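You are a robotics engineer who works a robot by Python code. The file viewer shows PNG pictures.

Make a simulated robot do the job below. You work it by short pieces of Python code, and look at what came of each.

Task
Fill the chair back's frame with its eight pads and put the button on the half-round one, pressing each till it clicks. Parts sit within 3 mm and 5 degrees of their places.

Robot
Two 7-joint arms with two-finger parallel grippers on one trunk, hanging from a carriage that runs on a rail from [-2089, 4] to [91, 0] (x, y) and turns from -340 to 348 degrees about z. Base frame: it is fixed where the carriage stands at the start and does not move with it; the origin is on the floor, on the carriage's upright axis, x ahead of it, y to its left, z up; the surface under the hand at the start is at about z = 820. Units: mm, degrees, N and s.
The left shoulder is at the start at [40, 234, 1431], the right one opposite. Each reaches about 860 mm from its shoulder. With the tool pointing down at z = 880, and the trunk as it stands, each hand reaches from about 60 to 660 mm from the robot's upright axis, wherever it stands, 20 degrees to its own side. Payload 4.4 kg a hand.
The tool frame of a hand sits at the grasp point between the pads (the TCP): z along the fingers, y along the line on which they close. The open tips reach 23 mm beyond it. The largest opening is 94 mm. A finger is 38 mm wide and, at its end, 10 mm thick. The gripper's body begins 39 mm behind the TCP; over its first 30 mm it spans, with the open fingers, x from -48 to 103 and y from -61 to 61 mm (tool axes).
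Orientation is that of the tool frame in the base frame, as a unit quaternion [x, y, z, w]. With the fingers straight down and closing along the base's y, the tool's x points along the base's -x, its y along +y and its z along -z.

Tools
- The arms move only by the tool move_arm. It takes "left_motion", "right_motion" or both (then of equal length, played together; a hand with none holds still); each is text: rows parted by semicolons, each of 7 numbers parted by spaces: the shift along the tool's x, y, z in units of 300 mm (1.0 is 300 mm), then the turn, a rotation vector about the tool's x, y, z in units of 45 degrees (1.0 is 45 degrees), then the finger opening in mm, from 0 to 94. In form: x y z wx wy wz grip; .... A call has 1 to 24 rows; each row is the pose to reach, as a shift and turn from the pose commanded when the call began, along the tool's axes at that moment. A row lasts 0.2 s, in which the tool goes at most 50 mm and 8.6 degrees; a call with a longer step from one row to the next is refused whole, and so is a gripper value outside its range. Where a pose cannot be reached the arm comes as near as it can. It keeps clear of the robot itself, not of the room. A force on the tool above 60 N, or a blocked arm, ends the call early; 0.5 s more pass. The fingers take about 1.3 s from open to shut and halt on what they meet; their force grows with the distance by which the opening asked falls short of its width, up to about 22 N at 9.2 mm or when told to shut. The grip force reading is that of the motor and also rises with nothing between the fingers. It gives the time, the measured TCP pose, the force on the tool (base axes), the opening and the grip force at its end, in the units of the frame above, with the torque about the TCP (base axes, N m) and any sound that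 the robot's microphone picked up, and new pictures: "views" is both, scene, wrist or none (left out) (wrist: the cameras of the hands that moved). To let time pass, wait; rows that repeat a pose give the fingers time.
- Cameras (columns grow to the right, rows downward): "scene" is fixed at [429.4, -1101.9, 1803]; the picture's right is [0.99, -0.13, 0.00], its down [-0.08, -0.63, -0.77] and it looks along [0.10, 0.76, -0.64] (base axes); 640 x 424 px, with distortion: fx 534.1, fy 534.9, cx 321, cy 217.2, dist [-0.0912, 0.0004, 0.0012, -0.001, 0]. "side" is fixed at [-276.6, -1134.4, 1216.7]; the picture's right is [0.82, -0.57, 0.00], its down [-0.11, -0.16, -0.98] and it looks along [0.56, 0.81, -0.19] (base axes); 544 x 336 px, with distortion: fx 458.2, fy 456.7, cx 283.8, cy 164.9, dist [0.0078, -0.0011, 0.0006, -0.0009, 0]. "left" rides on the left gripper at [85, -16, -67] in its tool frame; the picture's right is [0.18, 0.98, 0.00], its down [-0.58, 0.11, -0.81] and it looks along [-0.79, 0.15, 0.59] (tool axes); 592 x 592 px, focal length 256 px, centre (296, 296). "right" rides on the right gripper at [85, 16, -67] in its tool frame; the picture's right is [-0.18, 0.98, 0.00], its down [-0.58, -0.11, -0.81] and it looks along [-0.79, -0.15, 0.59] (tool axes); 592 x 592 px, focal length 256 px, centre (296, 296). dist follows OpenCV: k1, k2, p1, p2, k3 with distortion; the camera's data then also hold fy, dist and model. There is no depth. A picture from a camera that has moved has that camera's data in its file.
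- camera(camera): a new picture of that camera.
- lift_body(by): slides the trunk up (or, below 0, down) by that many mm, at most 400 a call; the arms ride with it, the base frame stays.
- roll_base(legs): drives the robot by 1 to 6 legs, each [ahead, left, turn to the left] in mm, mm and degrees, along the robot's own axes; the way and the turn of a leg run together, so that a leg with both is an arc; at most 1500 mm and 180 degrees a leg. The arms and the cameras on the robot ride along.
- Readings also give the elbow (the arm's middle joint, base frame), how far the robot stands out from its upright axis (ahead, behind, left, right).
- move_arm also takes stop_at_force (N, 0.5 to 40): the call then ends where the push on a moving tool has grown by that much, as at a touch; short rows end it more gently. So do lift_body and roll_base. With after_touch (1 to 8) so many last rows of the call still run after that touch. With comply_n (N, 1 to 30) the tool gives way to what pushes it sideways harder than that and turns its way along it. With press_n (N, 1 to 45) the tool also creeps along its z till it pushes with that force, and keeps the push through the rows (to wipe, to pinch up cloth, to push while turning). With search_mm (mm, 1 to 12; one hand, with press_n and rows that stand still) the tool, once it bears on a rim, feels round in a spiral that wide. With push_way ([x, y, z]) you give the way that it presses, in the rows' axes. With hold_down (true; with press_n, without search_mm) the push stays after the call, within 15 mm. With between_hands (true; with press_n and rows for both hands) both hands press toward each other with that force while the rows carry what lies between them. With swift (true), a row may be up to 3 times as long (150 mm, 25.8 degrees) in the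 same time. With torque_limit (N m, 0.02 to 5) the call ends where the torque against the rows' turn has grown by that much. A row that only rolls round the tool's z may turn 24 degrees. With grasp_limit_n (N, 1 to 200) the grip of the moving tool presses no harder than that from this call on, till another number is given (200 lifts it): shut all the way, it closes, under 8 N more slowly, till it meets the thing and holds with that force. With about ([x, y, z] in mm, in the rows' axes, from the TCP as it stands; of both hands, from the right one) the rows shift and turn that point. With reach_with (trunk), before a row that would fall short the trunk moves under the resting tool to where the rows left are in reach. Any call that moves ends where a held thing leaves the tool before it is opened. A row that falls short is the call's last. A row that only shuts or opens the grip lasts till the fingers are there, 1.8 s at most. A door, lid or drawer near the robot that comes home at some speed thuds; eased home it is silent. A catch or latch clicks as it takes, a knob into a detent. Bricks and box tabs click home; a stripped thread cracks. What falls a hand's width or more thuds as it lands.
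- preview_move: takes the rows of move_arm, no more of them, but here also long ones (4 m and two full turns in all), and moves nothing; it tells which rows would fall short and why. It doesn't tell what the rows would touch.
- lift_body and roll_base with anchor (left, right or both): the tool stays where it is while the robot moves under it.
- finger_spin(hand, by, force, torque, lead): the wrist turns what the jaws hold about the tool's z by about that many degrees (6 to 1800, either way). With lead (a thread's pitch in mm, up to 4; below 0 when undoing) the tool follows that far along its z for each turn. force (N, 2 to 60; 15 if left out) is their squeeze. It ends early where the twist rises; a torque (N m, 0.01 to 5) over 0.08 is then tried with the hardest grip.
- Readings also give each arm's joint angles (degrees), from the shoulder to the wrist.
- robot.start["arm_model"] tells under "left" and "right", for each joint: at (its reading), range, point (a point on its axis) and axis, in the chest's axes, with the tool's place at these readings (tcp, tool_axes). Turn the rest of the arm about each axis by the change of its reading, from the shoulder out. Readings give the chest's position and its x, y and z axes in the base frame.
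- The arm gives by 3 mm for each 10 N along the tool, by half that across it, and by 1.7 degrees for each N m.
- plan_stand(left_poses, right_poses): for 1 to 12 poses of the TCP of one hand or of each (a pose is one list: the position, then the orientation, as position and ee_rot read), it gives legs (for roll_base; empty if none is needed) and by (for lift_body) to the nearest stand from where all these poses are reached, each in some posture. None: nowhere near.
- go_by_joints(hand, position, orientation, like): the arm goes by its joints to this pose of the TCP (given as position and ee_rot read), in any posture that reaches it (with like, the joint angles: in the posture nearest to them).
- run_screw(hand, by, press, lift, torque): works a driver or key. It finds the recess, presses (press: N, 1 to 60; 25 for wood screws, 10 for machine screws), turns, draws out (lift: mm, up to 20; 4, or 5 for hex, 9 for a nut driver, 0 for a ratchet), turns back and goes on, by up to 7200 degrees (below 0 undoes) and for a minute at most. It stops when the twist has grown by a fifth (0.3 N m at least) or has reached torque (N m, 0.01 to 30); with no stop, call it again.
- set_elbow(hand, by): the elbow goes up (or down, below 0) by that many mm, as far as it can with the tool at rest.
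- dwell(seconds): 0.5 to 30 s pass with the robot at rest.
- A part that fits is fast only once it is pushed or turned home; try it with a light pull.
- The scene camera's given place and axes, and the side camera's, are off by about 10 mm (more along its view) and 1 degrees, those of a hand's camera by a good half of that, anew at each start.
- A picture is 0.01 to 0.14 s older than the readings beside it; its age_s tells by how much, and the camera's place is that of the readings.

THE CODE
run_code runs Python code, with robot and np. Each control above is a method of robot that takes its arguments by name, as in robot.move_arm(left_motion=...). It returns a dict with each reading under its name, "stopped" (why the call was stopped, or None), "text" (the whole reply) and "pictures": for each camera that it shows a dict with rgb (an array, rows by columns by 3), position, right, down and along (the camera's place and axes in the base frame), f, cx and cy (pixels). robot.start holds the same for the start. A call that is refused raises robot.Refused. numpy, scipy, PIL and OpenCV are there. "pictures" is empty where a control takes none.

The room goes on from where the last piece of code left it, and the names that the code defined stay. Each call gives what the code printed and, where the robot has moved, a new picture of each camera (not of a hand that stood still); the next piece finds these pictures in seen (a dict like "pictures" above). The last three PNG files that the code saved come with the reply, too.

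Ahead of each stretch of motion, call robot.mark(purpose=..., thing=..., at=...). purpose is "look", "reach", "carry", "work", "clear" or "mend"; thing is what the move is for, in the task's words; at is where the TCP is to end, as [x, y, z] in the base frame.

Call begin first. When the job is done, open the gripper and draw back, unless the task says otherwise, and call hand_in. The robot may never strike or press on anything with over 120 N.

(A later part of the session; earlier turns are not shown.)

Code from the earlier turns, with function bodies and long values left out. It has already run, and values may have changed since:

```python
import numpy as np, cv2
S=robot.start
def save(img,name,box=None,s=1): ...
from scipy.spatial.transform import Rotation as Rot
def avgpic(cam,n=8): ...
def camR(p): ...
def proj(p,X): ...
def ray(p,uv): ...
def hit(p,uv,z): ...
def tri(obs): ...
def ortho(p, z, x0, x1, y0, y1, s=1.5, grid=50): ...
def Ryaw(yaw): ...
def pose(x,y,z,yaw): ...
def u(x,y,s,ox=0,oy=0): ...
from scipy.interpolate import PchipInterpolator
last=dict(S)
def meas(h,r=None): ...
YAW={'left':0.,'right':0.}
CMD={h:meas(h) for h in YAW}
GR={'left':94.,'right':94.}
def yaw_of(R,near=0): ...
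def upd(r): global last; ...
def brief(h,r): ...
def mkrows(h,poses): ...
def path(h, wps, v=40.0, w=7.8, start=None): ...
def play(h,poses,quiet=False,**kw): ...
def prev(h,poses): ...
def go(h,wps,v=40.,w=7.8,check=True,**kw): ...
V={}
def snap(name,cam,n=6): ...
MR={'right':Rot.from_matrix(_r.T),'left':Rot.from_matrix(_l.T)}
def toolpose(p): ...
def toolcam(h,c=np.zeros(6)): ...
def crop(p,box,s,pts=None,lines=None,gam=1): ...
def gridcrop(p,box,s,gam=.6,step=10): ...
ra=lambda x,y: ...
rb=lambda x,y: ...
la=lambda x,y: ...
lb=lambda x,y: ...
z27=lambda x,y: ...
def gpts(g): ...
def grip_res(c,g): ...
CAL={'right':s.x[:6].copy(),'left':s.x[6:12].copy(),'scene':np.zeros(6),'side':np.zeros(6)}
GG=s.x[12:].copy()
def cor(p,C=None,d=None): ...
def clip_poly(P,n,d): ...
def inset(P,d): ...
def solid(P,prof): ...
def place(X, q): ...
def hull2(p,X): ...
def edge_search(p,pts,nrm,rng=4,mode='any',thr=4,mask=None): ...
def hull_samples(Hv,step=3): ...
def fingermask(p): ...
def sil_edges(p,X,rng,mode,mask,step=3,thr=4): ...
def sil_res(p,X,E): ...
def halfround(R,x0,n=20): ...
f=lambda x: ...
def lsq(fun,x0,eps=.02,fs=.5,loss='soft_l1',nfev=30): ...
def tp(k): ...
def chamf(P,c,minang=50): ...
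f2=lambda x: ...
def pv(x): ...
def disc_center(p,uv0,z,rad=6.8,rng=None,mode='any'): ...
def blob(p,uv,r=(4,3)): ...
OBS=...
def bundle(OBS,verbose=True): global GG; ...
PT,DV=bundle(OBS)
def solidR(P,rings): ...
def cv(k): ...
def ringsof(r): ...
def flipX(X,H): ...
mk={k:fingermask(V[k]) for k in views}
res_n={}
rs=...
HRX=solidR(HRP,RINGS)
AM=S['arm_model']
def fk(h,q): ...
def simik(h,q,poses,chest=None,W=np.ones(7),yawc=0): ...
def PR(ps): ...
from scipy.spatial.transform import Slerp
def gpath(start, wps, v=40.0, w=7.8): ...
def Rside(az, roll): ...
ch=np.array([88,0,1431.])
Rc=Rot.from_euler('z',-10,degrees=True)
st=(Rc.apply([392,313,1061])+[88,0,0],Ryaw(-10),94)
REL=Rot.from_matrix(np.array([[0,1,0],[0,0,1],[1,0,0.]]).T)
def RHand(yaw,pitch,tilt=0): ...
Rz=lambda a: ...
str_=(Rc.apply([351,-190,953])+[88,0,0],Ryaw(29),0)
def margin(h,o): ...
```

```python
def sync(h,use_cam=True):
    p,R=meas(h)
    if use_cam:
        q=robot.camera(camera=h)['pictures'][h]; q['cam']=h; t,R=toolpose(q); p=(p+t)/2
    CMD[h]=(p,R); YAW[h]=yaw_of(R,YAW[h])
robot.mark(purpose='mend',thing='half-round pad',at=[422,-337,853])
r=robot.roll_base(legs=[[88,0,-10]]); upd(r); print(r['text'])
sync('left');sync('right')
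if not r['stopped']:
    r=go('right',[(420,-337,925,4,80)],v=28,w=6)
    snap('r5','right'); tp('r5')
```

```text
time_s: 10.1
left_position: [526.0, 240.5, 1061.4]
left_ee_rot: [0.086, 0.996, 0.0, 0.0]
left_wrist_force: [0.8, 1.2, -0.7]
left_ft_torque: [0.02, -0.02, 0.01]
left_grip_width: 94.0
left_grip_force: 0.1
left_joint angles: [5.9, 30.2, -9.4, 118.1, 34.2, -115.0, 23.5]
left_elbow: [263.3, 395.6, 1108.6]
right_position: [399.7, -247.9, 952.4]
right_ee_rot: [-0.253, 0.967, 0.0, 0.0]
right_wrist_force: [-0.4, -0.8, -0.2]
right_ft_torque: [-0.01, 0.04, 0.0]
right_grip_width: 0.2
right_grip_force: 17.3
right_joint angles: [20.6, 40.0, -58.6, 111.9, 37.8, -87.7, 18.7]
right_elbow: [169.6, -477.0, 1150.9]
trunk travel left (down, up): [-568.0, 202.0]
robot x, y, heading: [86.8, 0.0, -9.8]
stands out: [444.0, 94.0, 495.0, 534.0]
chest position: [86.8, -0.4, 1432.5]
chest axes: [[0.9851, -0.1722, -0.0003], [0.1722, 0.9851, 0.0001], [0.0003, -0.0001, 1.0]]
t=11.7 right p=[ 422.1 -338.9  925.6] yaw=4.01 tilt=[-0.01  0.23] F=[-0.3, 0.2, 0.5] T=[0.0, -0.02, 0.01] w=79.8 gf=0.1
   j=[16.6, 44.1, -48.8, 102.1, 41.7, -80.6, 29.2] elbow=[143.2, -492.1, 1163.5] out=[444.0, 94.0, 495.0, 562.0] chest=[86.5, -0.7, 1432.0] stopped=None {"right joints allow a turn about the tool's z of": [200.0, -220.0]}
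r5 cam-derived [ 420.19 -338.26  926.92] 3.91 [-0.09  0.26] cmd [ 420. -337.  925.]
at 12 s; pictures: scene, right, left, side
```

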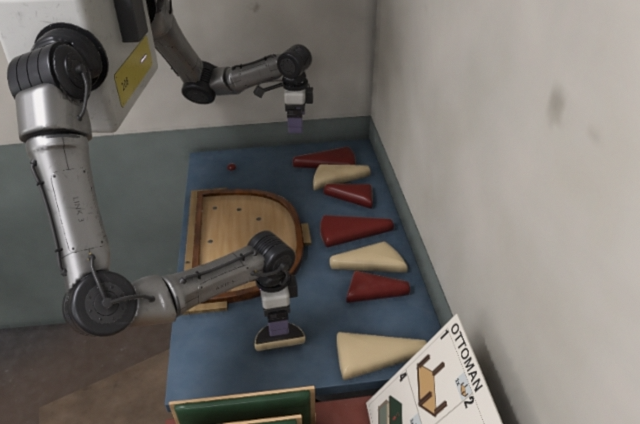

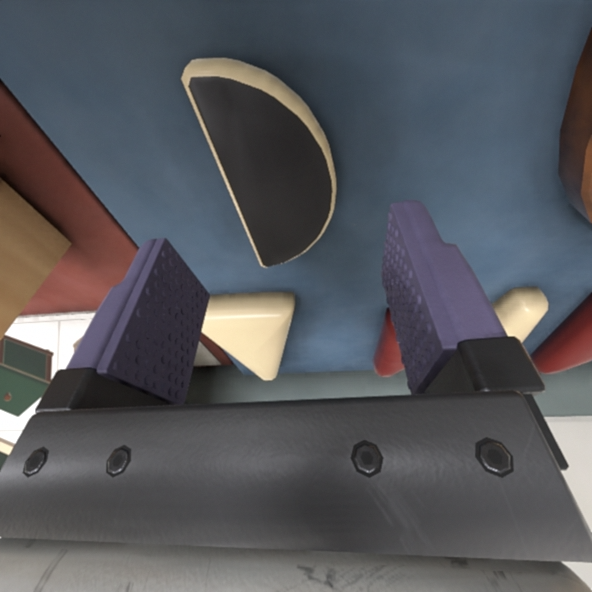

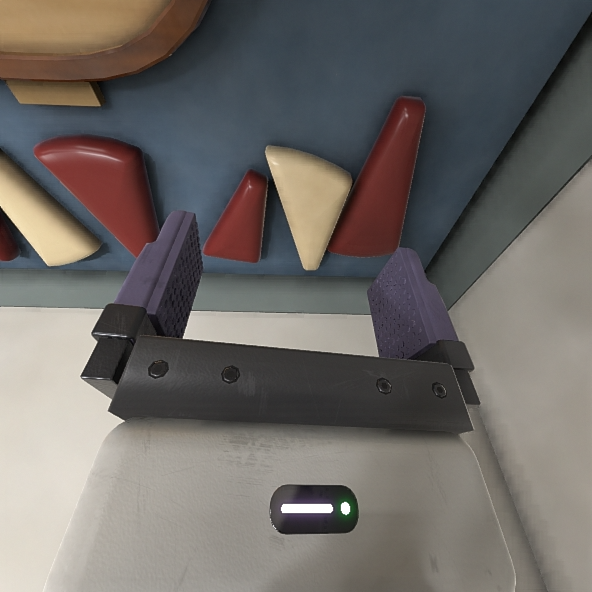

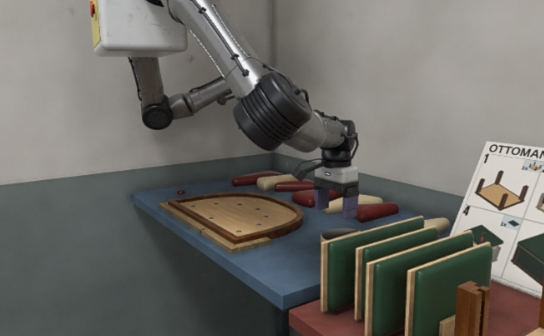

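```python
snap('l5','left'); snap('sc5','scene')
def fitpose(X,views,q0,sig,mode='rb',rngs=(8,4,3),masks=None,thr=2.5,verbose=True):
    q0=np.array(q0,float); q=q0.copy(); sig=np.array(sig,float)
    masks=masks or [fingermask(p) for p in views]
    for rng in rngs:
        Es=[sil_edges(p,place(X,q),rng if p['cam'] in MR else min(rng,3),mode,m,thr=thr) for p,m in zip(views,masks)]
        s=lsq(lambda q:np.concatenate([sil_res(p,place(X,q),E) for p,E in zip(views,Es)]+[(q-q0)/sig*.5]),q,loss='soft_l1' if rng>3 else 'cauchy'); q=s.x
    if verbose: print('fit',q,'n',[len(E) for E in Es],'med',np.median(abs(s.fun)).round(2))
    return q,Es
UX=flipX(HRX,33.1); p=cv('r5')
q,Es=fitpose(UX,[p],[424.3,-365.3,820,94,0,0],[20,20,.05,20,.2,.2])
print('grip point',place(np.array([[28.2,0,0]]),q))
save(crop(p,(150,30,400,300),4,lines=[hull2(p,place(UX,q))[0]],gam=.6),'a.png')
```

```text
fit [ 425.01 -367.92  822.08   92.99    0.88   -0.02] n [184] med 0.2
grip point [[ 423.54 -339.76  822.09]]
at 12 s; pictures: a.png
```

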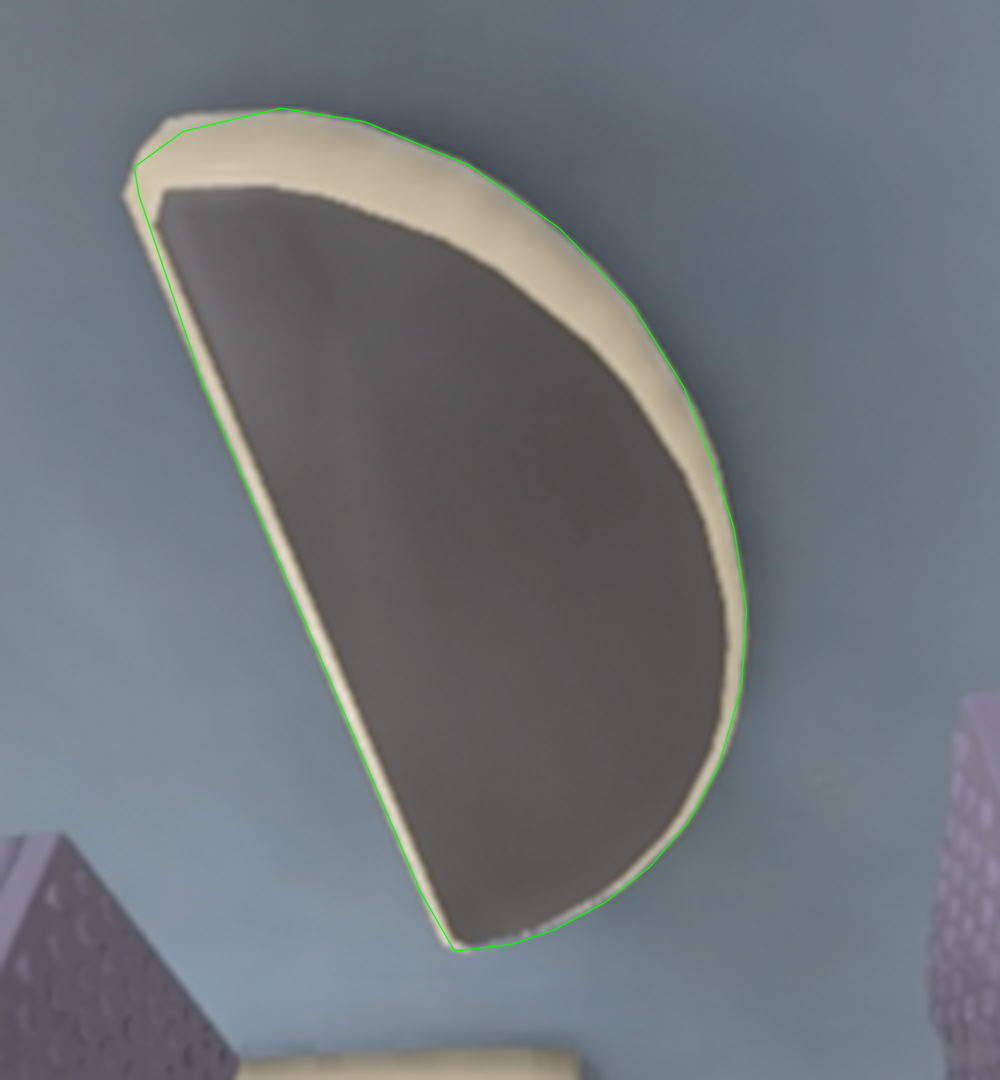

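```python
def dedup(P): return P[np.linalg.norm(P-np.roll(P,1,0),axis=1)>1e-3]
def halfround(R,x0,n=20):
    a=np.radians(np.linspace(-90,90,n+1)); P=np.c_[R*np.cos(a),R*np.sin(a)]
    P=np.vstack([P,[[-20,R],[-20,-R]]]); return dedup(clip_poly(P,np.array([-1.,0]),-x0))
views=['r1','r2','r3','r4','r5','sc0','sc4']; mk['r5']=fingermask(V['r5'])
for n in (10,12,14,16):
    x0=np.r_[452.5,-300.6,-130.4, 56.4,-.3,2.5, 1.5,4,19,1,26,4,30,9,33.5,15, 0,0,0,0, 424.3,-365.5,93.5, 0,0,0]
    sig=np.r_[9,9,9,9,9,2, 2,5,6,3,4,3,2,3,.7,3, 1.5,1.5,1,1, 30,30,30, .7,.7,.7]
    def mdl(x):
        X=solidR(chamf(halfround(x[3],x[4],n),x[5]),ringsof(x[6:16])); A=place(X,[x[0],x[1],820,x[2]])
        B=place(X,[x[0]+x[16],x[1]+x[17],820+x[18],x[2]+x[19]]); U=place(flipX(X,x[14]),[x[20],x[21],820,x[22]])
        return dict(r1=A,r2=A,r3=B,r4=U,sc0=A,sc4=U,r5=U+x[23:26])
    x=x0.copy(); pp={k:cv(k) for k in views}
    for rng in(6,3):
        M=mdl(x); Es={k:sil_edges(pp[k],M[k],rng if k[0]=='r' else 3,'rb',mk[k],thr=2.) for k in views}
        s=lsq(rs,x,nfev=15); x=s.x
    print(n,s.cost,len(s.fun),x); res_n[n]=(x.copy(),mdl(x),s.cost)
n=min((10,12,14,16),key=lambda n:res_n[n][2]); x,M,_=res_n[n]
save(np.hstack([crop(pp[k],b,4,lines=[hull2(pp[k],M[k])[0]],gam=.6) for k,b in [('r2',(190,50,370,350)),('r5',(170,20,350,320))]]),'a.png')
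```

```text
10 53.37481857057759 935 [ 452.47 -300.88 -130.44   56.38   -0.36    2.58    0.6     2.86   18.06    0.94   24.79    3.62   29.78    9.04   32.86   14.96   -0.09   -0.64    0.64    0.05  424.16
 -365.12   93.24    1.38   -2.44    0.91]
12 72.1397847752335 934 [ 452.33 -300.97 -130.42   56.28   -0.58    2.39    0.73    4.24   17.67    0.96   24.81    3.82   29.72    9.04   32.98   15.42   -0.09   -0.63    0.64    0.04  424.03
 -364.99   93.21    1.52   -2.52    0.79]
14 68.03776430979029 933 [ 452.35 -301.01 -130.41   56.08   -0.47    2.18    0.59    3.55   17.67    0.81   25.56    4.23   30.04    9.56   32.86   15.15   -0.08   -0.66    0.64    0.04  424.22
 -365.02   93.22    1.38   -2.49    0.82]
16 59.4374457958615 933 [ 452.33 -301.06 -130.44   56.05   -0.59    2.14    0.58    5.7    18.03    0.95   25.28    4.12   29.99    9.54   32.82   15.18   -0.07   -0.65    0.64    0.04  424.18
 -364.98   93.22    1.45   -2.46    0.69]
at 12 s; pictures: a.png
```

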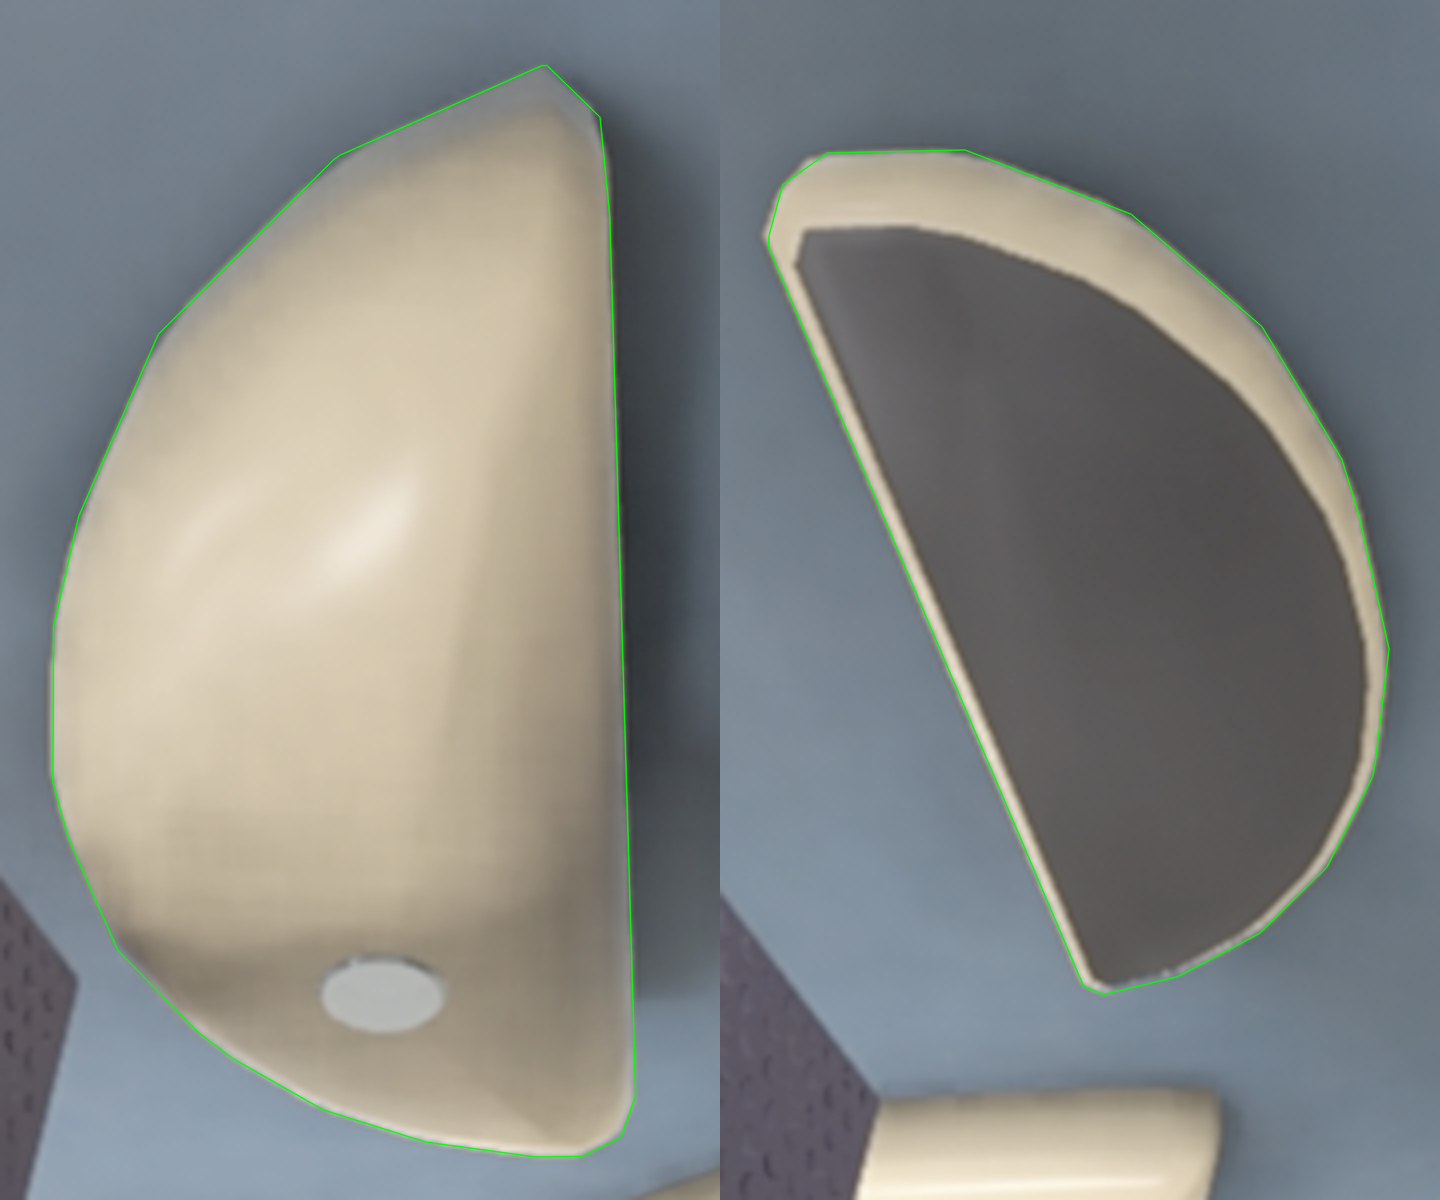

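```python
RINGS=[(0,.7),(3,0),(18,.9),(25,3.8),(30,9.2),(33,15)]; HRP=chamf(halfround(56.0,-.4,20),2.4); HRX=solidR(HRP,RINGS); UX=flipX(HRX,33)
robot.mark(purpose='mend',thing='half-round pad',at=[424,-339,852])
r=go('right',[(423.8,-338.7,890,3.3,80),(423.8,-338.7,851.5,3.3,80)],v=28)
if not r['stopped']:
    r=play('right',[(423.8,-338.7,851.5,3.3,0)])
    snap('r6','right')
    r=go('right',[(423.8,-336,882,3.3,0)],v=20)
    snap('r7','right')
def tview(k):
    p=dict(V[k]); p.update(toolcam(p['cam'],CAL[p['cam']]))
    # tool frame turned so that z is up: x ahead (camera's look), y left
    F=np.diag([-1,1,-1.])
    for a in('position','right','down','along'): p[a]=F@p[a]
    return p
for k in('r6','r7'):
    q,Es=fitpose(UX,[tview(k)],[0,-27.7,-32.5,90,0,0],[5,1,3,5,5,5])
```

```text
t=13.2 right p=[ 423.2 -338.   850.1] yaw=3.55 tilt=[-0.    0.11] F=[0.9, 0.4, -1.0] T=[0.02, 0.04, 0.0] w=79.8 gf=0.0
   j=[15.6, 38.2, -50.8, 88.1, 38.4, -71.5, 24.7] elbow=[150.0, -464.2, 1139.3] out=[445.0, 94.0, 495.0, 532.0] chest=[86.5, -0.6, 1432.0] stopped=None {"right joints allow a turn about the tool's z of": [200.0, -220.0]}
t=14.6 right p=[ 423.  -337.8  850.6] yaw=3.32 tilt=[-0.01  0.23] F=[0.0, 0.5, 0.4] T=[-0.01, 0.0, -0.01] w=55.3 gf=22.1
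   j=[15.6, 38.3, -50.7, 88.2, 38.3, -71.6, 24.9] elbow=[148.6, -465.4, 1139.3] out=[445.0, 94.0, 495.0, 532.0] chest=[86.5, -0.6, 1432.0] stopped=None {'left_mean force': [0.17, 0.21, -0.15], 'right_mean force': [0.12, -0.1, 0.16], "right joints allow a turn about the tool's z of": [200.0, -220.0]}
t=15.7 right p=[ 422.7 -337.2  881.8] yaw=3.32 tilt=[-0.01  0.23] F=[-0.9, -0.1, -1.2] T=[0.0, 0.0, -0.01] w=55.3 gf=21.8
   j=[15.7, 40.5, -49.7, 94.2, 39.3, -75.6, 26.9] elbow=[145.2, -476.3, 1150.0] out=[444.0, 94.0, 495.0, 544.0] chest=[86.5, -0.6, 1432.0] stopped=None {"right joints allow a turn about the tool's z of": [200.0, -220.0]}
fit [  0.44 -28.69 -32.2   90.11  -1.04   0.92] n [188] med 0.29
fit [  0.61 -28.63 -32.48  90.43  -1.18   0.62] n [178] med 0.33
at 16 s; pictures: scene, right, side
```

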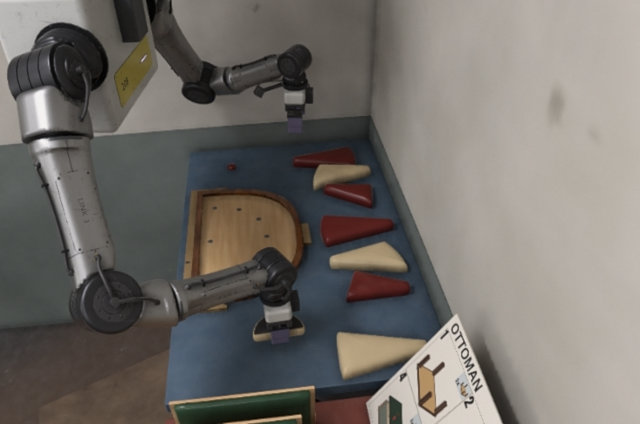

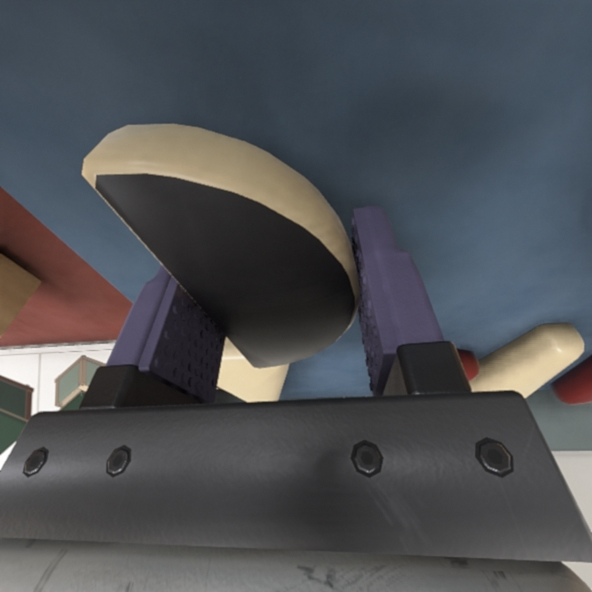

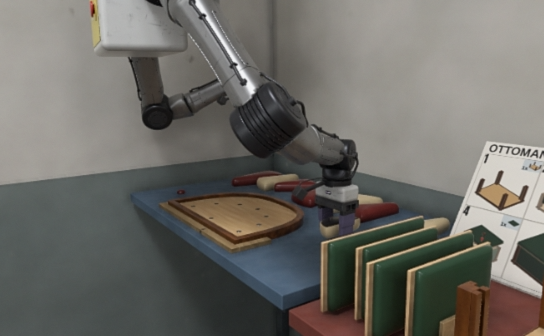

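```python
def grows(h,rows):
    p0,R0=CMD[h]; out=[]; pv=np.zeros(3)
    for p,R,g in rows:
        d=R0.inv().apply(p-p0)/300; w=(R0.inv()*R).as_rotvec(degrees=True); n=np.linalg.norm(w)
        if n>1e-6:
            w2=w*(n-360)/n
            if np.linalg.norm(w2-pv)<np.linalg.norm(w-pv): w=w2
        pv=w; out.append(' '.join(f'{v:.5f}' for v in list(d)+list(w/45))+f' {g:.1f}')
    return '; '.join(out)
def stretch(st,rows,n):
    if len(rows)==n: return rows
    W=[st]+rows; t=np.arange(len(W)); ts=np.arange(1,n+1)*len(rows)/n
    fp=PchipInterpolator(t,np.array([a[0] for a in W]),axis=0); sl=Slerp(t,Rot.concatenate([a[1] for a in W]))
    return [(fp(a),sl(min(a,t[-1])),float(np.interp(a,t,[b[2] for b in W]))) for a in ts]
def cur(h): return (CMD[h][0],CMD[h][1],GR[h])
def gplay(rows,**kw):
    n=max(len(v) for v in rows.values()); rows={h:stretch(cur(h),v,n) for h,v in rows.items()}
    for idx in np.array_split(np.arange(n),int(np.ceil(n/24))):
        r=robot.move_arm(**{h+'_motion':grows(h,[v[i] for i in idx]) for h,v in rows.items()},**kw); upd(r)
        for h,v in rows.items():
            GR[h]=v[idx[-1]][2]
            if r['stopped']: CMD[h]=meas(h)
            else: CMD[h]=(np.array(v[idx[-1]][0],float),v[idx[-1]][1])
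            YAW[h]=yaw_of(CMD[h][1],YAW[h])
        if r['stopped']: break
    for h in rows: brief(h,r)
    return r
def gsim(h,rows):
    o=simik(h,last[h+'_joint angles'],[x[:2] for x in rows],yawc=-9.9)
    print(h,len(rows),'end',o[-1].round(),'margin',margin(h,o).round(),'elbow y',o[:,8].min().round(),o[:,8].max().round(),'min z',o[:,9].min().round(),'err',o[:,10].max().round(1)); return o
c=np.array([420,-100,960.]); RH=RHand(90,40); RL=RH*REL; d=RL.apply([0,0,1]); zr=RH.apply([0,0,1])
rl=gpath(cur('left'),[(c-d*115,RL,50)]); rr=gpath(cur('right'),[(c-zr*16,RH,0)])
o=gsim('left',rl); print(o[:,8].round()); gsim('right',rr)
n=max(len(rl),len(rr))
t=robot.preview_move(left_motion=grows('left',stretch(cur('left'),rl,n)),right_motion=grows('right',stretch(cur('right'),rr,n)))['text']; print(t)
if 'every row is in reach' in t and o[:,8].max()<400:
    robot.mark(purpose='mend',thing='half-round pad',at=list(c-zr*16))
    r=gplay({'left':rl,'right':rr})
    snap('l8','left');snap('r8','right')
```

```text
left 9 end [ -11.   -0.  -11.  120.   43.  -88.   28.  123.  223. 1059.    0.    0.] margin [ 55.  23. 136.  21. 121.   1. 141.] elbow y 223.0 384.0 min z 1057.0 err 0.0
[384. 363. 340. 316. 293. 270. 247. 231. 223.]
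right 14 end [  26.   35.  -66.  106.   67.  -55.  -49.  204. -455. 1149.    0.    0.] margin [ 82.  58.  81.  37.  97.  40. 123.] elbow y -481.0 -455.0 min z 1148.0 err 0.0
every row is in reach
t=19.0 left p=[ 421.6  -11.8 1034.5] yaw=0.01 tilt=[ -0.16 -43.86] F=[-0.1, 0.4, 0.2] T=[-0.01, -0.04, 0.05] w=50.3 gf=0.1
   j=[-6.4, 14.1, -22.9, 120.6, 49.3, -76.1, 40.0] elbow=[170.3, 302.7, 1063.8] out=[424.0, 94.0, 384.0, 505.0] chest=[86.5, -0.6, 1431.5] stopped=None {"left joints allow a turn about the tool's z of": [360.0, -90.0], "right joints allow a turn about the tool's z of": [260.0, -130.0]}
t=19.0 right p=[ 420.3 -110.1  972.3] yaw=89.70 tilt=[ 0.08 37.12] F=[-0.3, -0.4, -0.6] T=[0.04, 0.03, -0.02] w=55.3 gf=22.0
   j=[26.0, 35.3, -65.7, 105.9, 67.3, -55.6, -48.8] elbow=[203.8, -456.2, 1146.2] out=[424.0, 94.0, 384.0, 505.0] chest=[86.5, -0.6, 1431.5] stopped=None {"left joints allow a turn about the tool's z of": [360.0, -90.0], "right joints allow a turn about the tool's z of": [260.0, -130.0]}
at 19 s; pictures: scene, right, left, side
```

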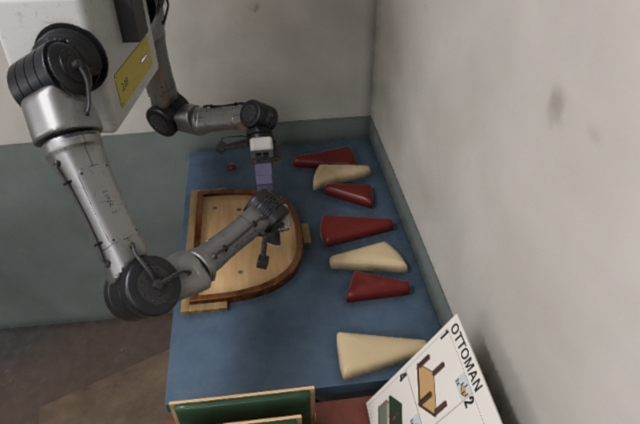

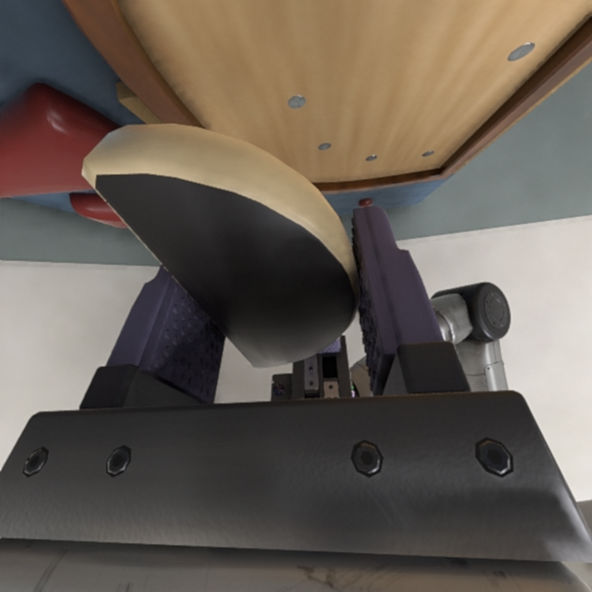

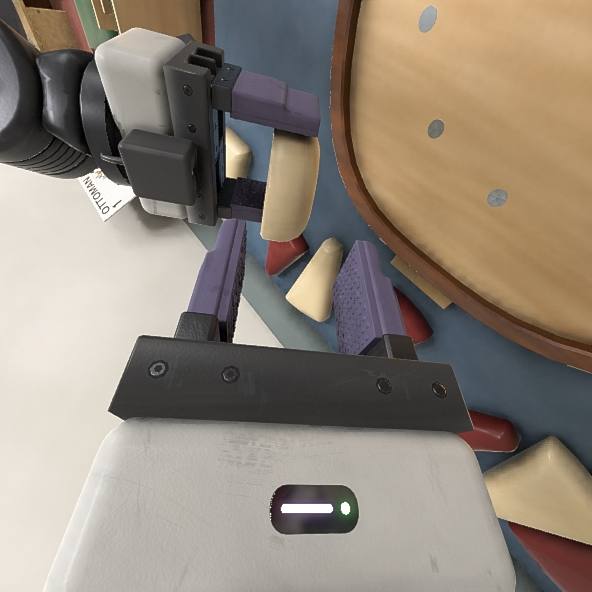

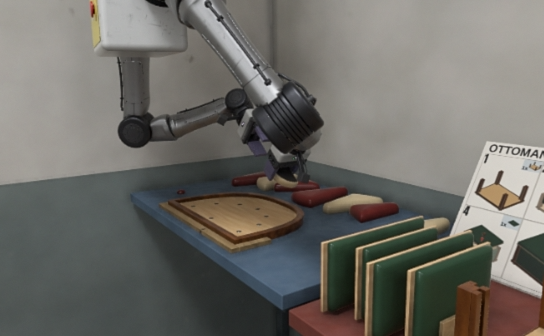

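```python
def add_studs(k,names):
    p=cv(k)
    for n in names:
        c_,rad=disc_center(p,proj(p,PT[n]),PT[n][2],rng=4)
        if c_ is None or abs(rad-6.85)>.6: print(k,n,'bad',rad); continue
        print(k,n,round(rad,2),hit(p,[c_],PT[n][2])[0]-PT[n]); OBS.append((k,n,c_,.3))
add_studs('l8',['s1','s2','s3']); add_studs('r8',['s3','s4','s5','s6','sh'])
PT,DV=bundle(OBS)
F_=np.diag([-1,1,-1.])
qh,Es=fitpose(UX,[tview('r8')],[0,-27.7,-32.5,90,0,0],[5,1,3,5,5,5])
t,R=toolpose(V['r8']); t=t+DV['r8'][:3]; Xw=R.apply(place(UX,qh)@F_)+t
tl,Rl=toolpose(V['l8']); tl=tl+DV['l8'][:3]
print('pad centre in left tool',Rl.inv().apply(R.apply(place(np.array([[27.8,0,16.5]]),qh)@F_)+t-tl))
p=cv('l8'); save(crop(p,(100,20,420,340),4,lines=[hull2(p,Xw)[0]],gam=.7),'a.png')
print(robot.preview_move(left_motion=grows('left',gpath(cur('left'),[(c-d*24,RL,50)],v=20)))['text'])
```

```text
l8 s1 7.01 [ 2.03 -2.46  0.  ]
l8 s2 6.87 [ 1.36 -2.82  0.  ]
l8 s3 6.97 [ 0.67 -3.16  0.  ]
r8 s3 7.01 [-1.65  4.56  0.  ]
r8 s4 7.02 [-2.04  5.74  0.  ]
r8 s5 6.59 [-2.71  7.66  0.  ]
code17:7: RuntimeWarning: invalid value encountered in divide
  pts=proj(p,X+rad*C); tg=np.roll(pts,-1,0)-np.roll(pts,1,0); n=np.c_[tg[:,1],-tg[:,0]]; n/=np.linalg.norm(n,axis=1,keepdims=True)
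r8 s6 bad None
r8 sh 7.01 [-2.87  4.83  0.  ]
cost 22.21776358696914 98
right [-10.94   3.44  15.49  -0.68   0.1   -0.12] [0.49 0.19 0.55 0.13 0.08 0.06]
left [ 9.91 -1.53 -4.51 -0.36  0.27 -0.83] [0.65 0.23 0.59 0.14 0.12 0.07]
scene [-11.97  16.01  -7.42  -0.04   0.02   0.17] [5.18 3.35 6.95 0.22 0.2  0.21]
side [ 7.26 12.36  4.6   0.01 -0.05  0.35] [5.22 3.89 4.16 0.16 0.19 0.2 ]
board [ 734.51 -514.28 1068.5 ] [3.22 3.21 3.01]
s0 [ 270.93 -138.4   833.6 ] [0.6  0.55 0.68]
s1 [ 340.95 -121.6   833.6 ] [0.54 0.52 0.68]
s2 [395.68 -71.65 833.62] [0.52 0.52 0.68]
s3 [414.4    4.28 833.62] [0.51 0.54 0.68]
s4 [396.    80.8  833.59] [0.57 0.73 0.68]
s5 [341.54 131.48 833.61] [0.63 0.94 0.69]
s6 [271.48 148.09 833.6 ] [0.92 1.41 0.69]
sh [261.91   4.42 833.62] [0.73 0.71 0.68]
sock [ 434.83 -318.34  856.72] [0.58 0.68 0.93]
t_fl [181.44 477.15 819.86] [2.83 6.36 0.98]
t_nl [ 179.64 -466.94  820.03] [1.9  2.37 0.93]
wall [803.11 501.15 898.74] [ 4.36 10.64  5.4 ]
l0 [ 0.17 -0.32  0.28 -0.02 -0.01  0.  ]
l8 [-0.3   0.33  0.03  0.01  0.01 -0.  ]
r1 [ 0.24 -0.63  0.3  -0.01 -0.01 -0.  ]
r2 [-0.02  0.38 -0.47  0.01  0.    0.  ]
r4 [-0.25  0.32  0.06  0.01  0.01  0.01]
r8 [ 0.17 -0.17 -0.17 -0.01 -0.01 -0.  ]
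fit [ -0.67 -28.51 -30.39  91.15  -1.47   0.96] n [147] med 0.4
pad centre in left tool [[  1.05  -2.29 116.92]]
every row is in reach
at 19 s; pictures: scene, side, a.png
```

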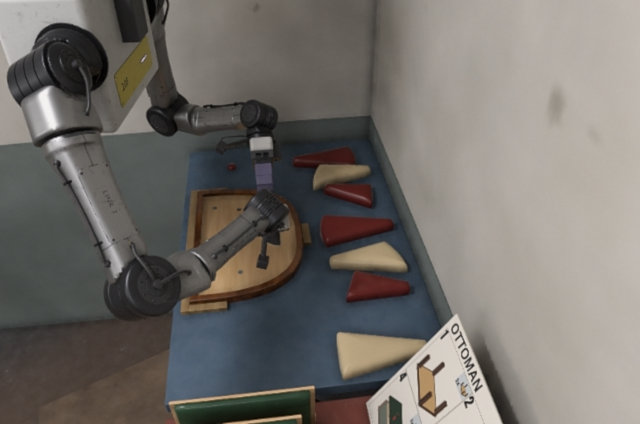

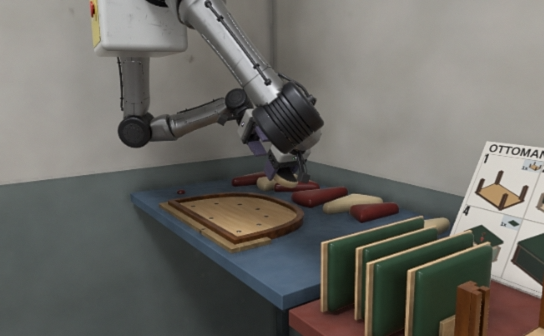

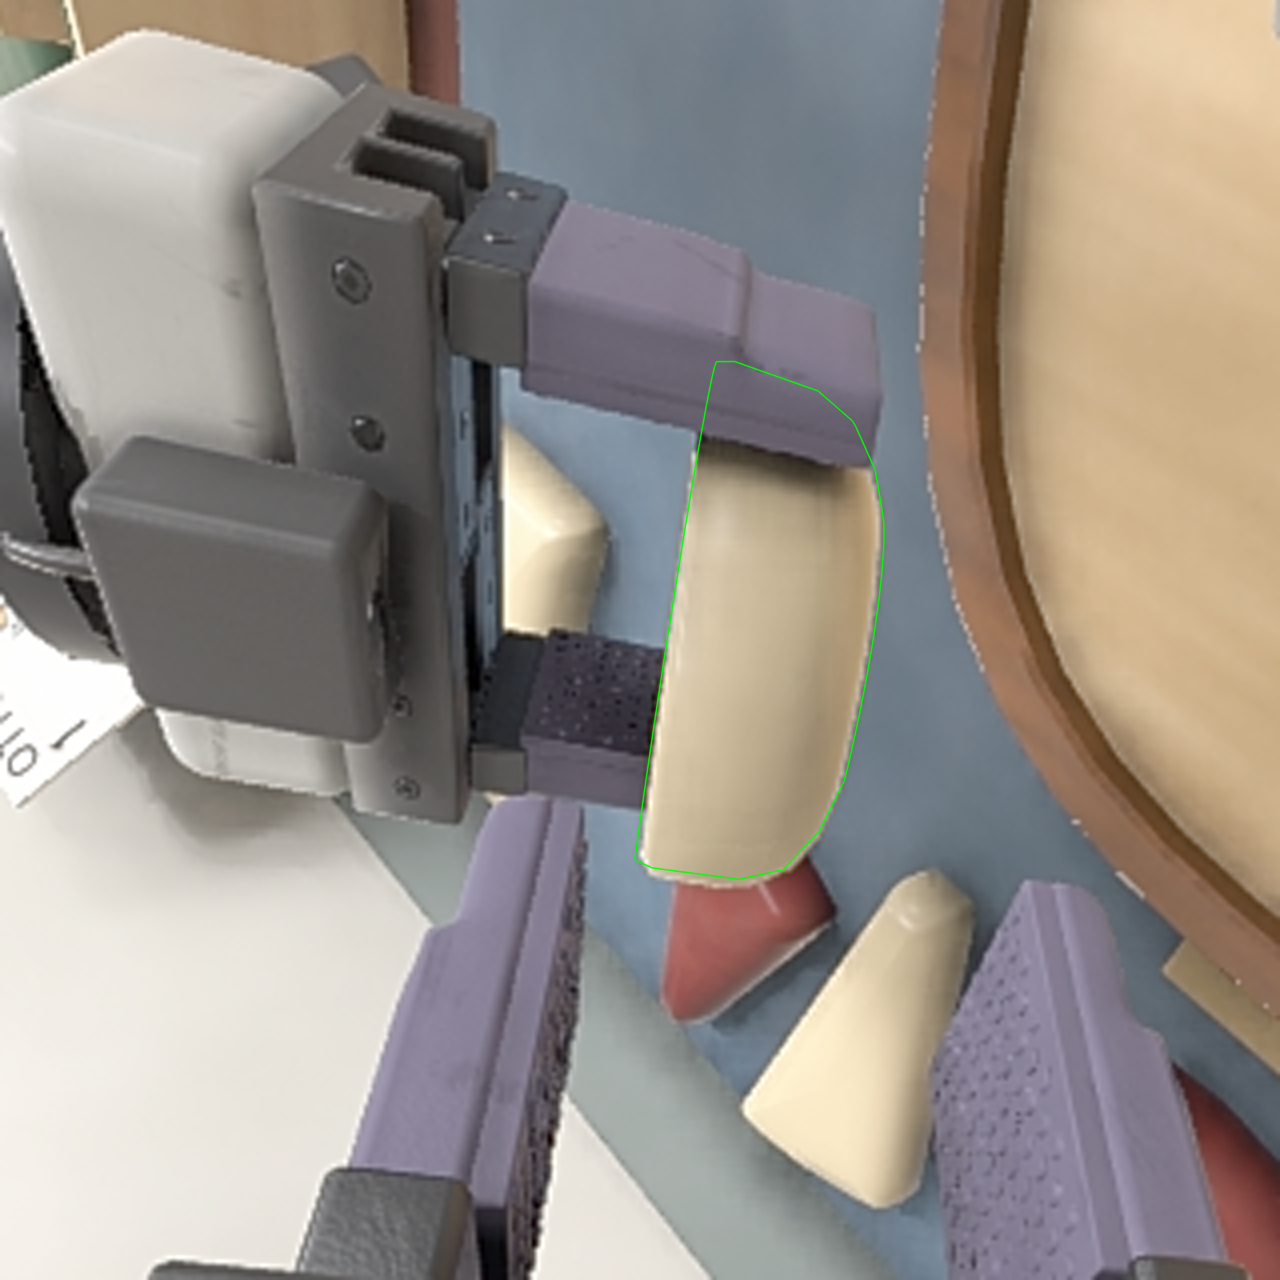

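```python
print(GG)
pL=CMD['left'][0]+RL.apply([1,-2.2,93.5])
robot.mark(purpose='mend',thing='half-round pad',at=list(pL))
r=gplay({'left':gpath(cur('left'),[(pL-d*60,RL,50),(pL,RL,50)],v=18)})
if not r['stopped'] and np.linalg.norm(last['left_wrist_force'])<4 and np.linalg.norm(meas('left')[0]-pL)<4:
    r=gplay({'left':[(pL,RL,0)]*3})
snap('l9','left');snap('r9','right')
```

```text
[ 18.63  47.99  22.62 -29.11  26.43 -48.83  21.67  39.44]
t=20.8 left p=[419.5 -85.1 976.4] yaw=0.01 tilt=[ -0.16 -43.86] F=[-0.6, 0.3, 0.1] T=[-0.01, 0.01, 0.03] w=50.3 gf=0.0
   j=[-4.1, 6.3, -29.6, 106.4, 42.6, -67.6, 35.9] elbow=[171.1, 249.4, 1056.7] out=[424.0, 94.0, 327.0, 505.0] chest=[86.5, -0.6, 1431.5] stopped=None {"left joints allow a turn about the tool's z of": [360.0, -60.0]}
t=21.9 left p=[419.1 -84.8 976.8] yaw=-0.10 tilt=[ -0.21 -43.76] F=[-0.1, -2.0, 0.4] T=[0.06, -0.02, -0.03] w=33.5 gf=22.1
   j=[-4.1, 6.4, -29.7, 106.5, 42.5, -67.7, 35.9] elbow=[171.1, 249.4, 1056.7] out=[424.0, 94.0, 328.0, 504.0] chest=[86.5, -0.6, 1431.5] stopped=None {'left_mean force': [0.0, -0.89, 0.19], 'right_mean force': [-0.04, 0.8, -0.66], "left joints allow a turn about the tool's z of": [360.0, -60.0]}
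at 22 s; pictures: scene, left, side
```

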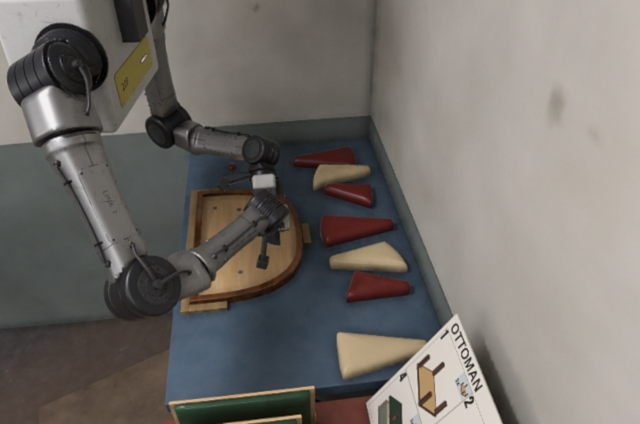

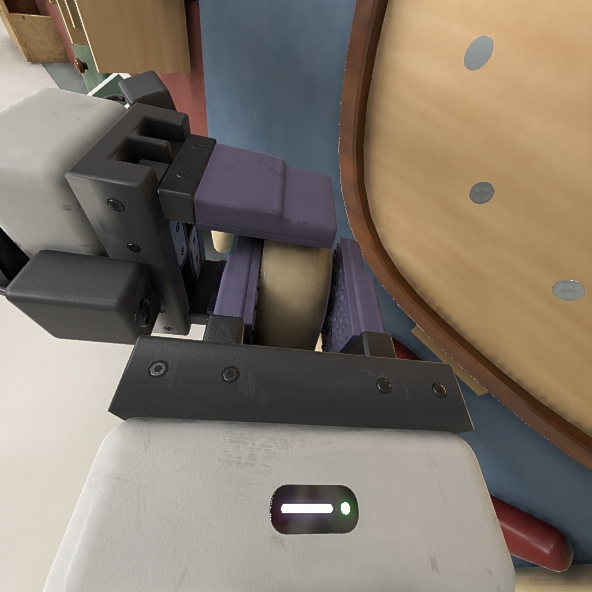

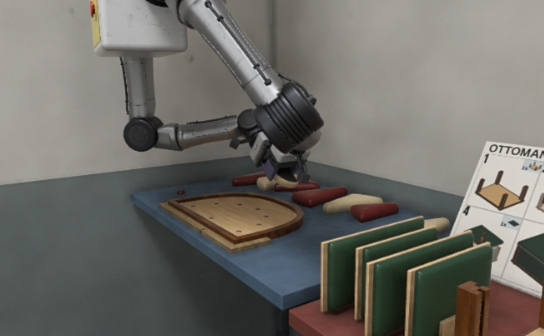

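```python
xr=RH.apply([1,0,0]); pR0=CMD['right'][0].copy()
roll=[(pL,RL*Rz(a),0) for a in np.cumsum([7,14,19,20,20,20,20,20,19,14,7])]
o=gsim('left',roll)
robot.mark(purpose='mend',thing='half-round pad',at=list(pR0+xr*25-zr*35))
r=gplay({'right':[(pR0,RH,84)]+[(pR0+(xr*25-zr*35)*a,RH,84) for a in(.3,.75,1)]})
print(last['left_grip_width'])
if not r['stopped'] and o[:,8].max()<405 and last['left_grip_width']>32:
    robot.mark(purpose='mend',thing='half-round pad',at=list(pL))
    r=gplay({'left':roll})
snap('l10','left');snap('r10','right')
```

```text
left 11 end [  31.   31.  -81.  106.   43.  -33.  -99.  372.  356. 1146.    0.    0.] margin [ 63.  31.  66.  38. 116.  49.  73.] elbow y 258.0 356.0 min z 1057.0 err 0.0
t=23.7 right p=[ 419.4 -152.9  983.8] yaw=90.03 tilt=[-0.18 36.96] F=[-0.3, -0.6, -0.6] T=[0.03, 0.0, 0.01] w=84.1 gf=0.1
   j=[26.5, 40.7, -63.9, 107.5, 72.7, -56.0, -53.2] elbow=[192.5, -482.1, 1166.7] out=[432.0, 94.0, 328.0, 536.0] chest=[86.5, -0.6, 1431.5] stopped=None {"right joints allow a turn about the tool's z of": [260.0, -120.0]}
33.5
t=26.3 left p=[420.8 -84.8 976.2] yaw=-180.26 tilt=[ -0.04 -43.83] F=[0.7, 0.2, 0.8] T=[0.02, 0.0, -0.02] w=33.5 gf=22.7
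   j=[32.1, 31.0, -81.6, 106.4, 43.3, -32.6, -99.0] elbow=[377.1, 354.7, 1148.1] out=[446.0, 94.0, 468.0, 536.0] chest=[86.5, -0.6, 1432.2] stopped=None {"left joints allow a turn about the tool's z of": [200.0, -240.0]}
at 26 s; pictures: scene, right, left, side
```

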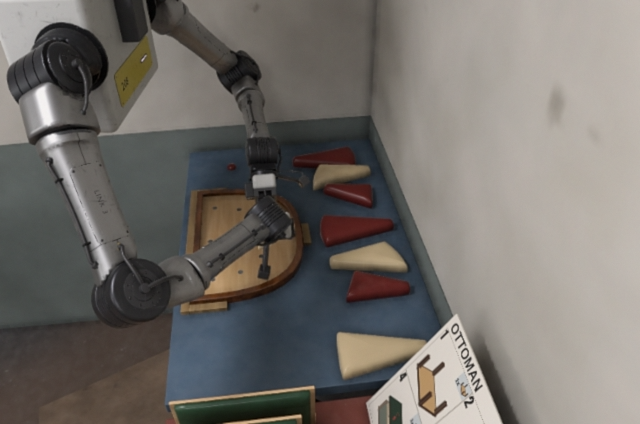

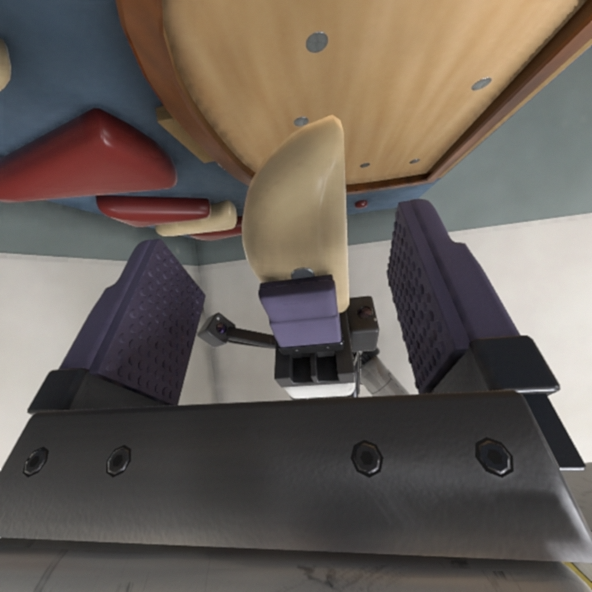

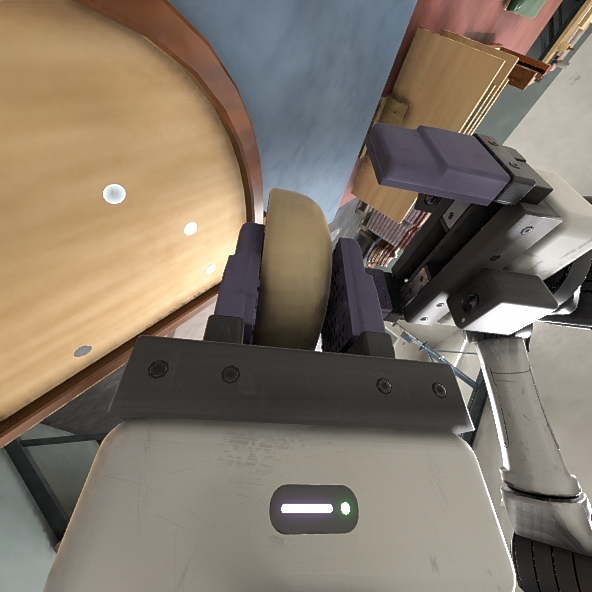

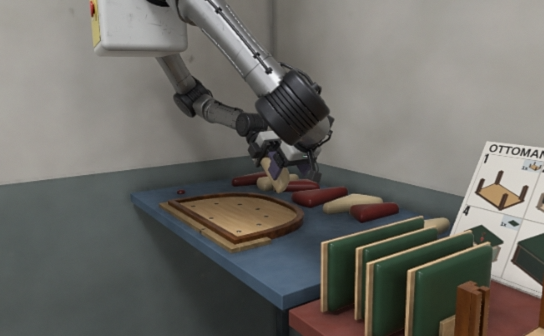

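```python
add_studs('l9',['s1','s2','s3']); add_studs('l10',['s1','s2','sh']); add_studs('r10',['s2','s5','sh'])
PT,DV=bundle(OBS); print(GG)
t,R=toolpose(V['r10']); t=t+DV['r10'][:3]; tl,Rl=toolpose(V['l10']); tl=tl+DV['l10'][:3]
cc=R.inv().apply(Rl.apply([0,0,23.4])+tl-t); print('pad centre in right tool',cc)
p=tview('r10'); m=fingermask(p); m[272:,255:340]=True
qh,Es=fitpose(HRX,[p],[-cc[0],cc[1]+27.8,-cc[2]-16.7,-90,0,0],[4,3,1,3,1,1],mode='any',masks=[m],rngs=(5,3,3),thr=1.5)
save(crop(p,(200,90,400,360),4,lines=[hull2(p,place(HRX,qh))[0]],gam=.7),'a.png')
```

```text
l9 s1 6.99 [-0.09 -0.48  0.  ]
l9 s2 6.89 [-0.26 -0.57  0.  ]
l9 s3 6.94 [-0.36 -0.76  0.  ]
l10 s1 7.09 [ 0.9  -0.47  0.  ]
l10 s2 6.91 [ 0.55 -0.78  0.  ]
l10 sh 6.85 [ 2.33 -0.73  0.  ]
r10 s2 6.86 [-0.04 -0.61  0.  ]
r10 s5 6.54 [-0.18 -0.73  0.  ]
r10 sh 6.82 [ 0.3  -0.23  0.  ]
cost 25.35483920095645 116
right [-10.92   3.48  15.44  -0.65   0.08  -0.12] [0.35 0.16 0.45 0.11 0.07 0.05]
left [ 9.95 -1.6  -4.57 -0.35  0.29 -0.88] [0.45 0.2  0.48 0.11 0.09 0.06]
scene [-11.95  16.41  -8.2   -0.05   0.02   0.19] [5.06 3.25 6.79 0.22 0.2  0.19]
side [ 7.67 12.93  4.25 -0.   -0.04  0.37] [4.97 3.78 4.03 0.16 0.18 0.19]
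board [ 734.26 -514.38 1067.99] [3.19 3.13 2.97]
s0 [ 270.92 -138.78  833.36] [0.49 0.42 0.53]
s1 [ 340.94 -122.11  833.38] [0.37 0.36 0.52]
s2 [395.63 -72.17 833.39] [0.32 0.34 0.52]
s3 [414.35   3.85 833.38] [0.34 0.42 0.53]
s4 [396.04  80.27 833.35] [0.4  0.64 0.53]
s5 [341.58 130.83 833.37] [0.47 0.83 0.54]
s6 [271.61 147.52 833.36] [0.82 1.31 0.53]
sh [262.2    4.2  833.36] [0.57 0.48 0.53]
sock [ 434.84 -318.48  856.44] [0.55 0.64 0.88]
t_fl [181.68 475.99 819.85] [2.77 6.25 0.98]
t_nl [ 179.65 -467.14  820.  ] [1.84 2.33 0.93]
wall [802.93 500.2  898.29] [ 4.27 10.56  5.36]
l0 [ 0.03 -0.4   0.29 -0.02 -0.   -0.  ]
l10 [-0.08  0.31  0.44  0.01  0.03  0.01]
l8 [-0.23  0.06 -0.08  0.    0.01 -0.  ]
l9 [ 0.17  0.21  0.23  0.01 -0.01 -0.01]
r1 [ 0.26 -0.71  0.33 -0.02 -0.01 -0.  ]
r10 [-0.01  0.02  0.   -0.   -0.01 -0.  ]
r2 [-0.12  0.38 -0.58  0.01  0.    0.  ]
r4 [-0.19 -0.01 -0.1   0.    0.01  0.01]
r8 [ 0.16  0.02 -0.53 -0.01 -0.   -0.  ]
[ 18.64  48.03  22.67 -29.11  26.4  -48.84  21.7   39.49]
pad centre in right tool [-23.61   0.73  49.55]
fit [ 22.83  29.42 -64.73 -89.79  -0.8    0.98] n [126] med 0.2
at 26 s; pictures: a.png
```

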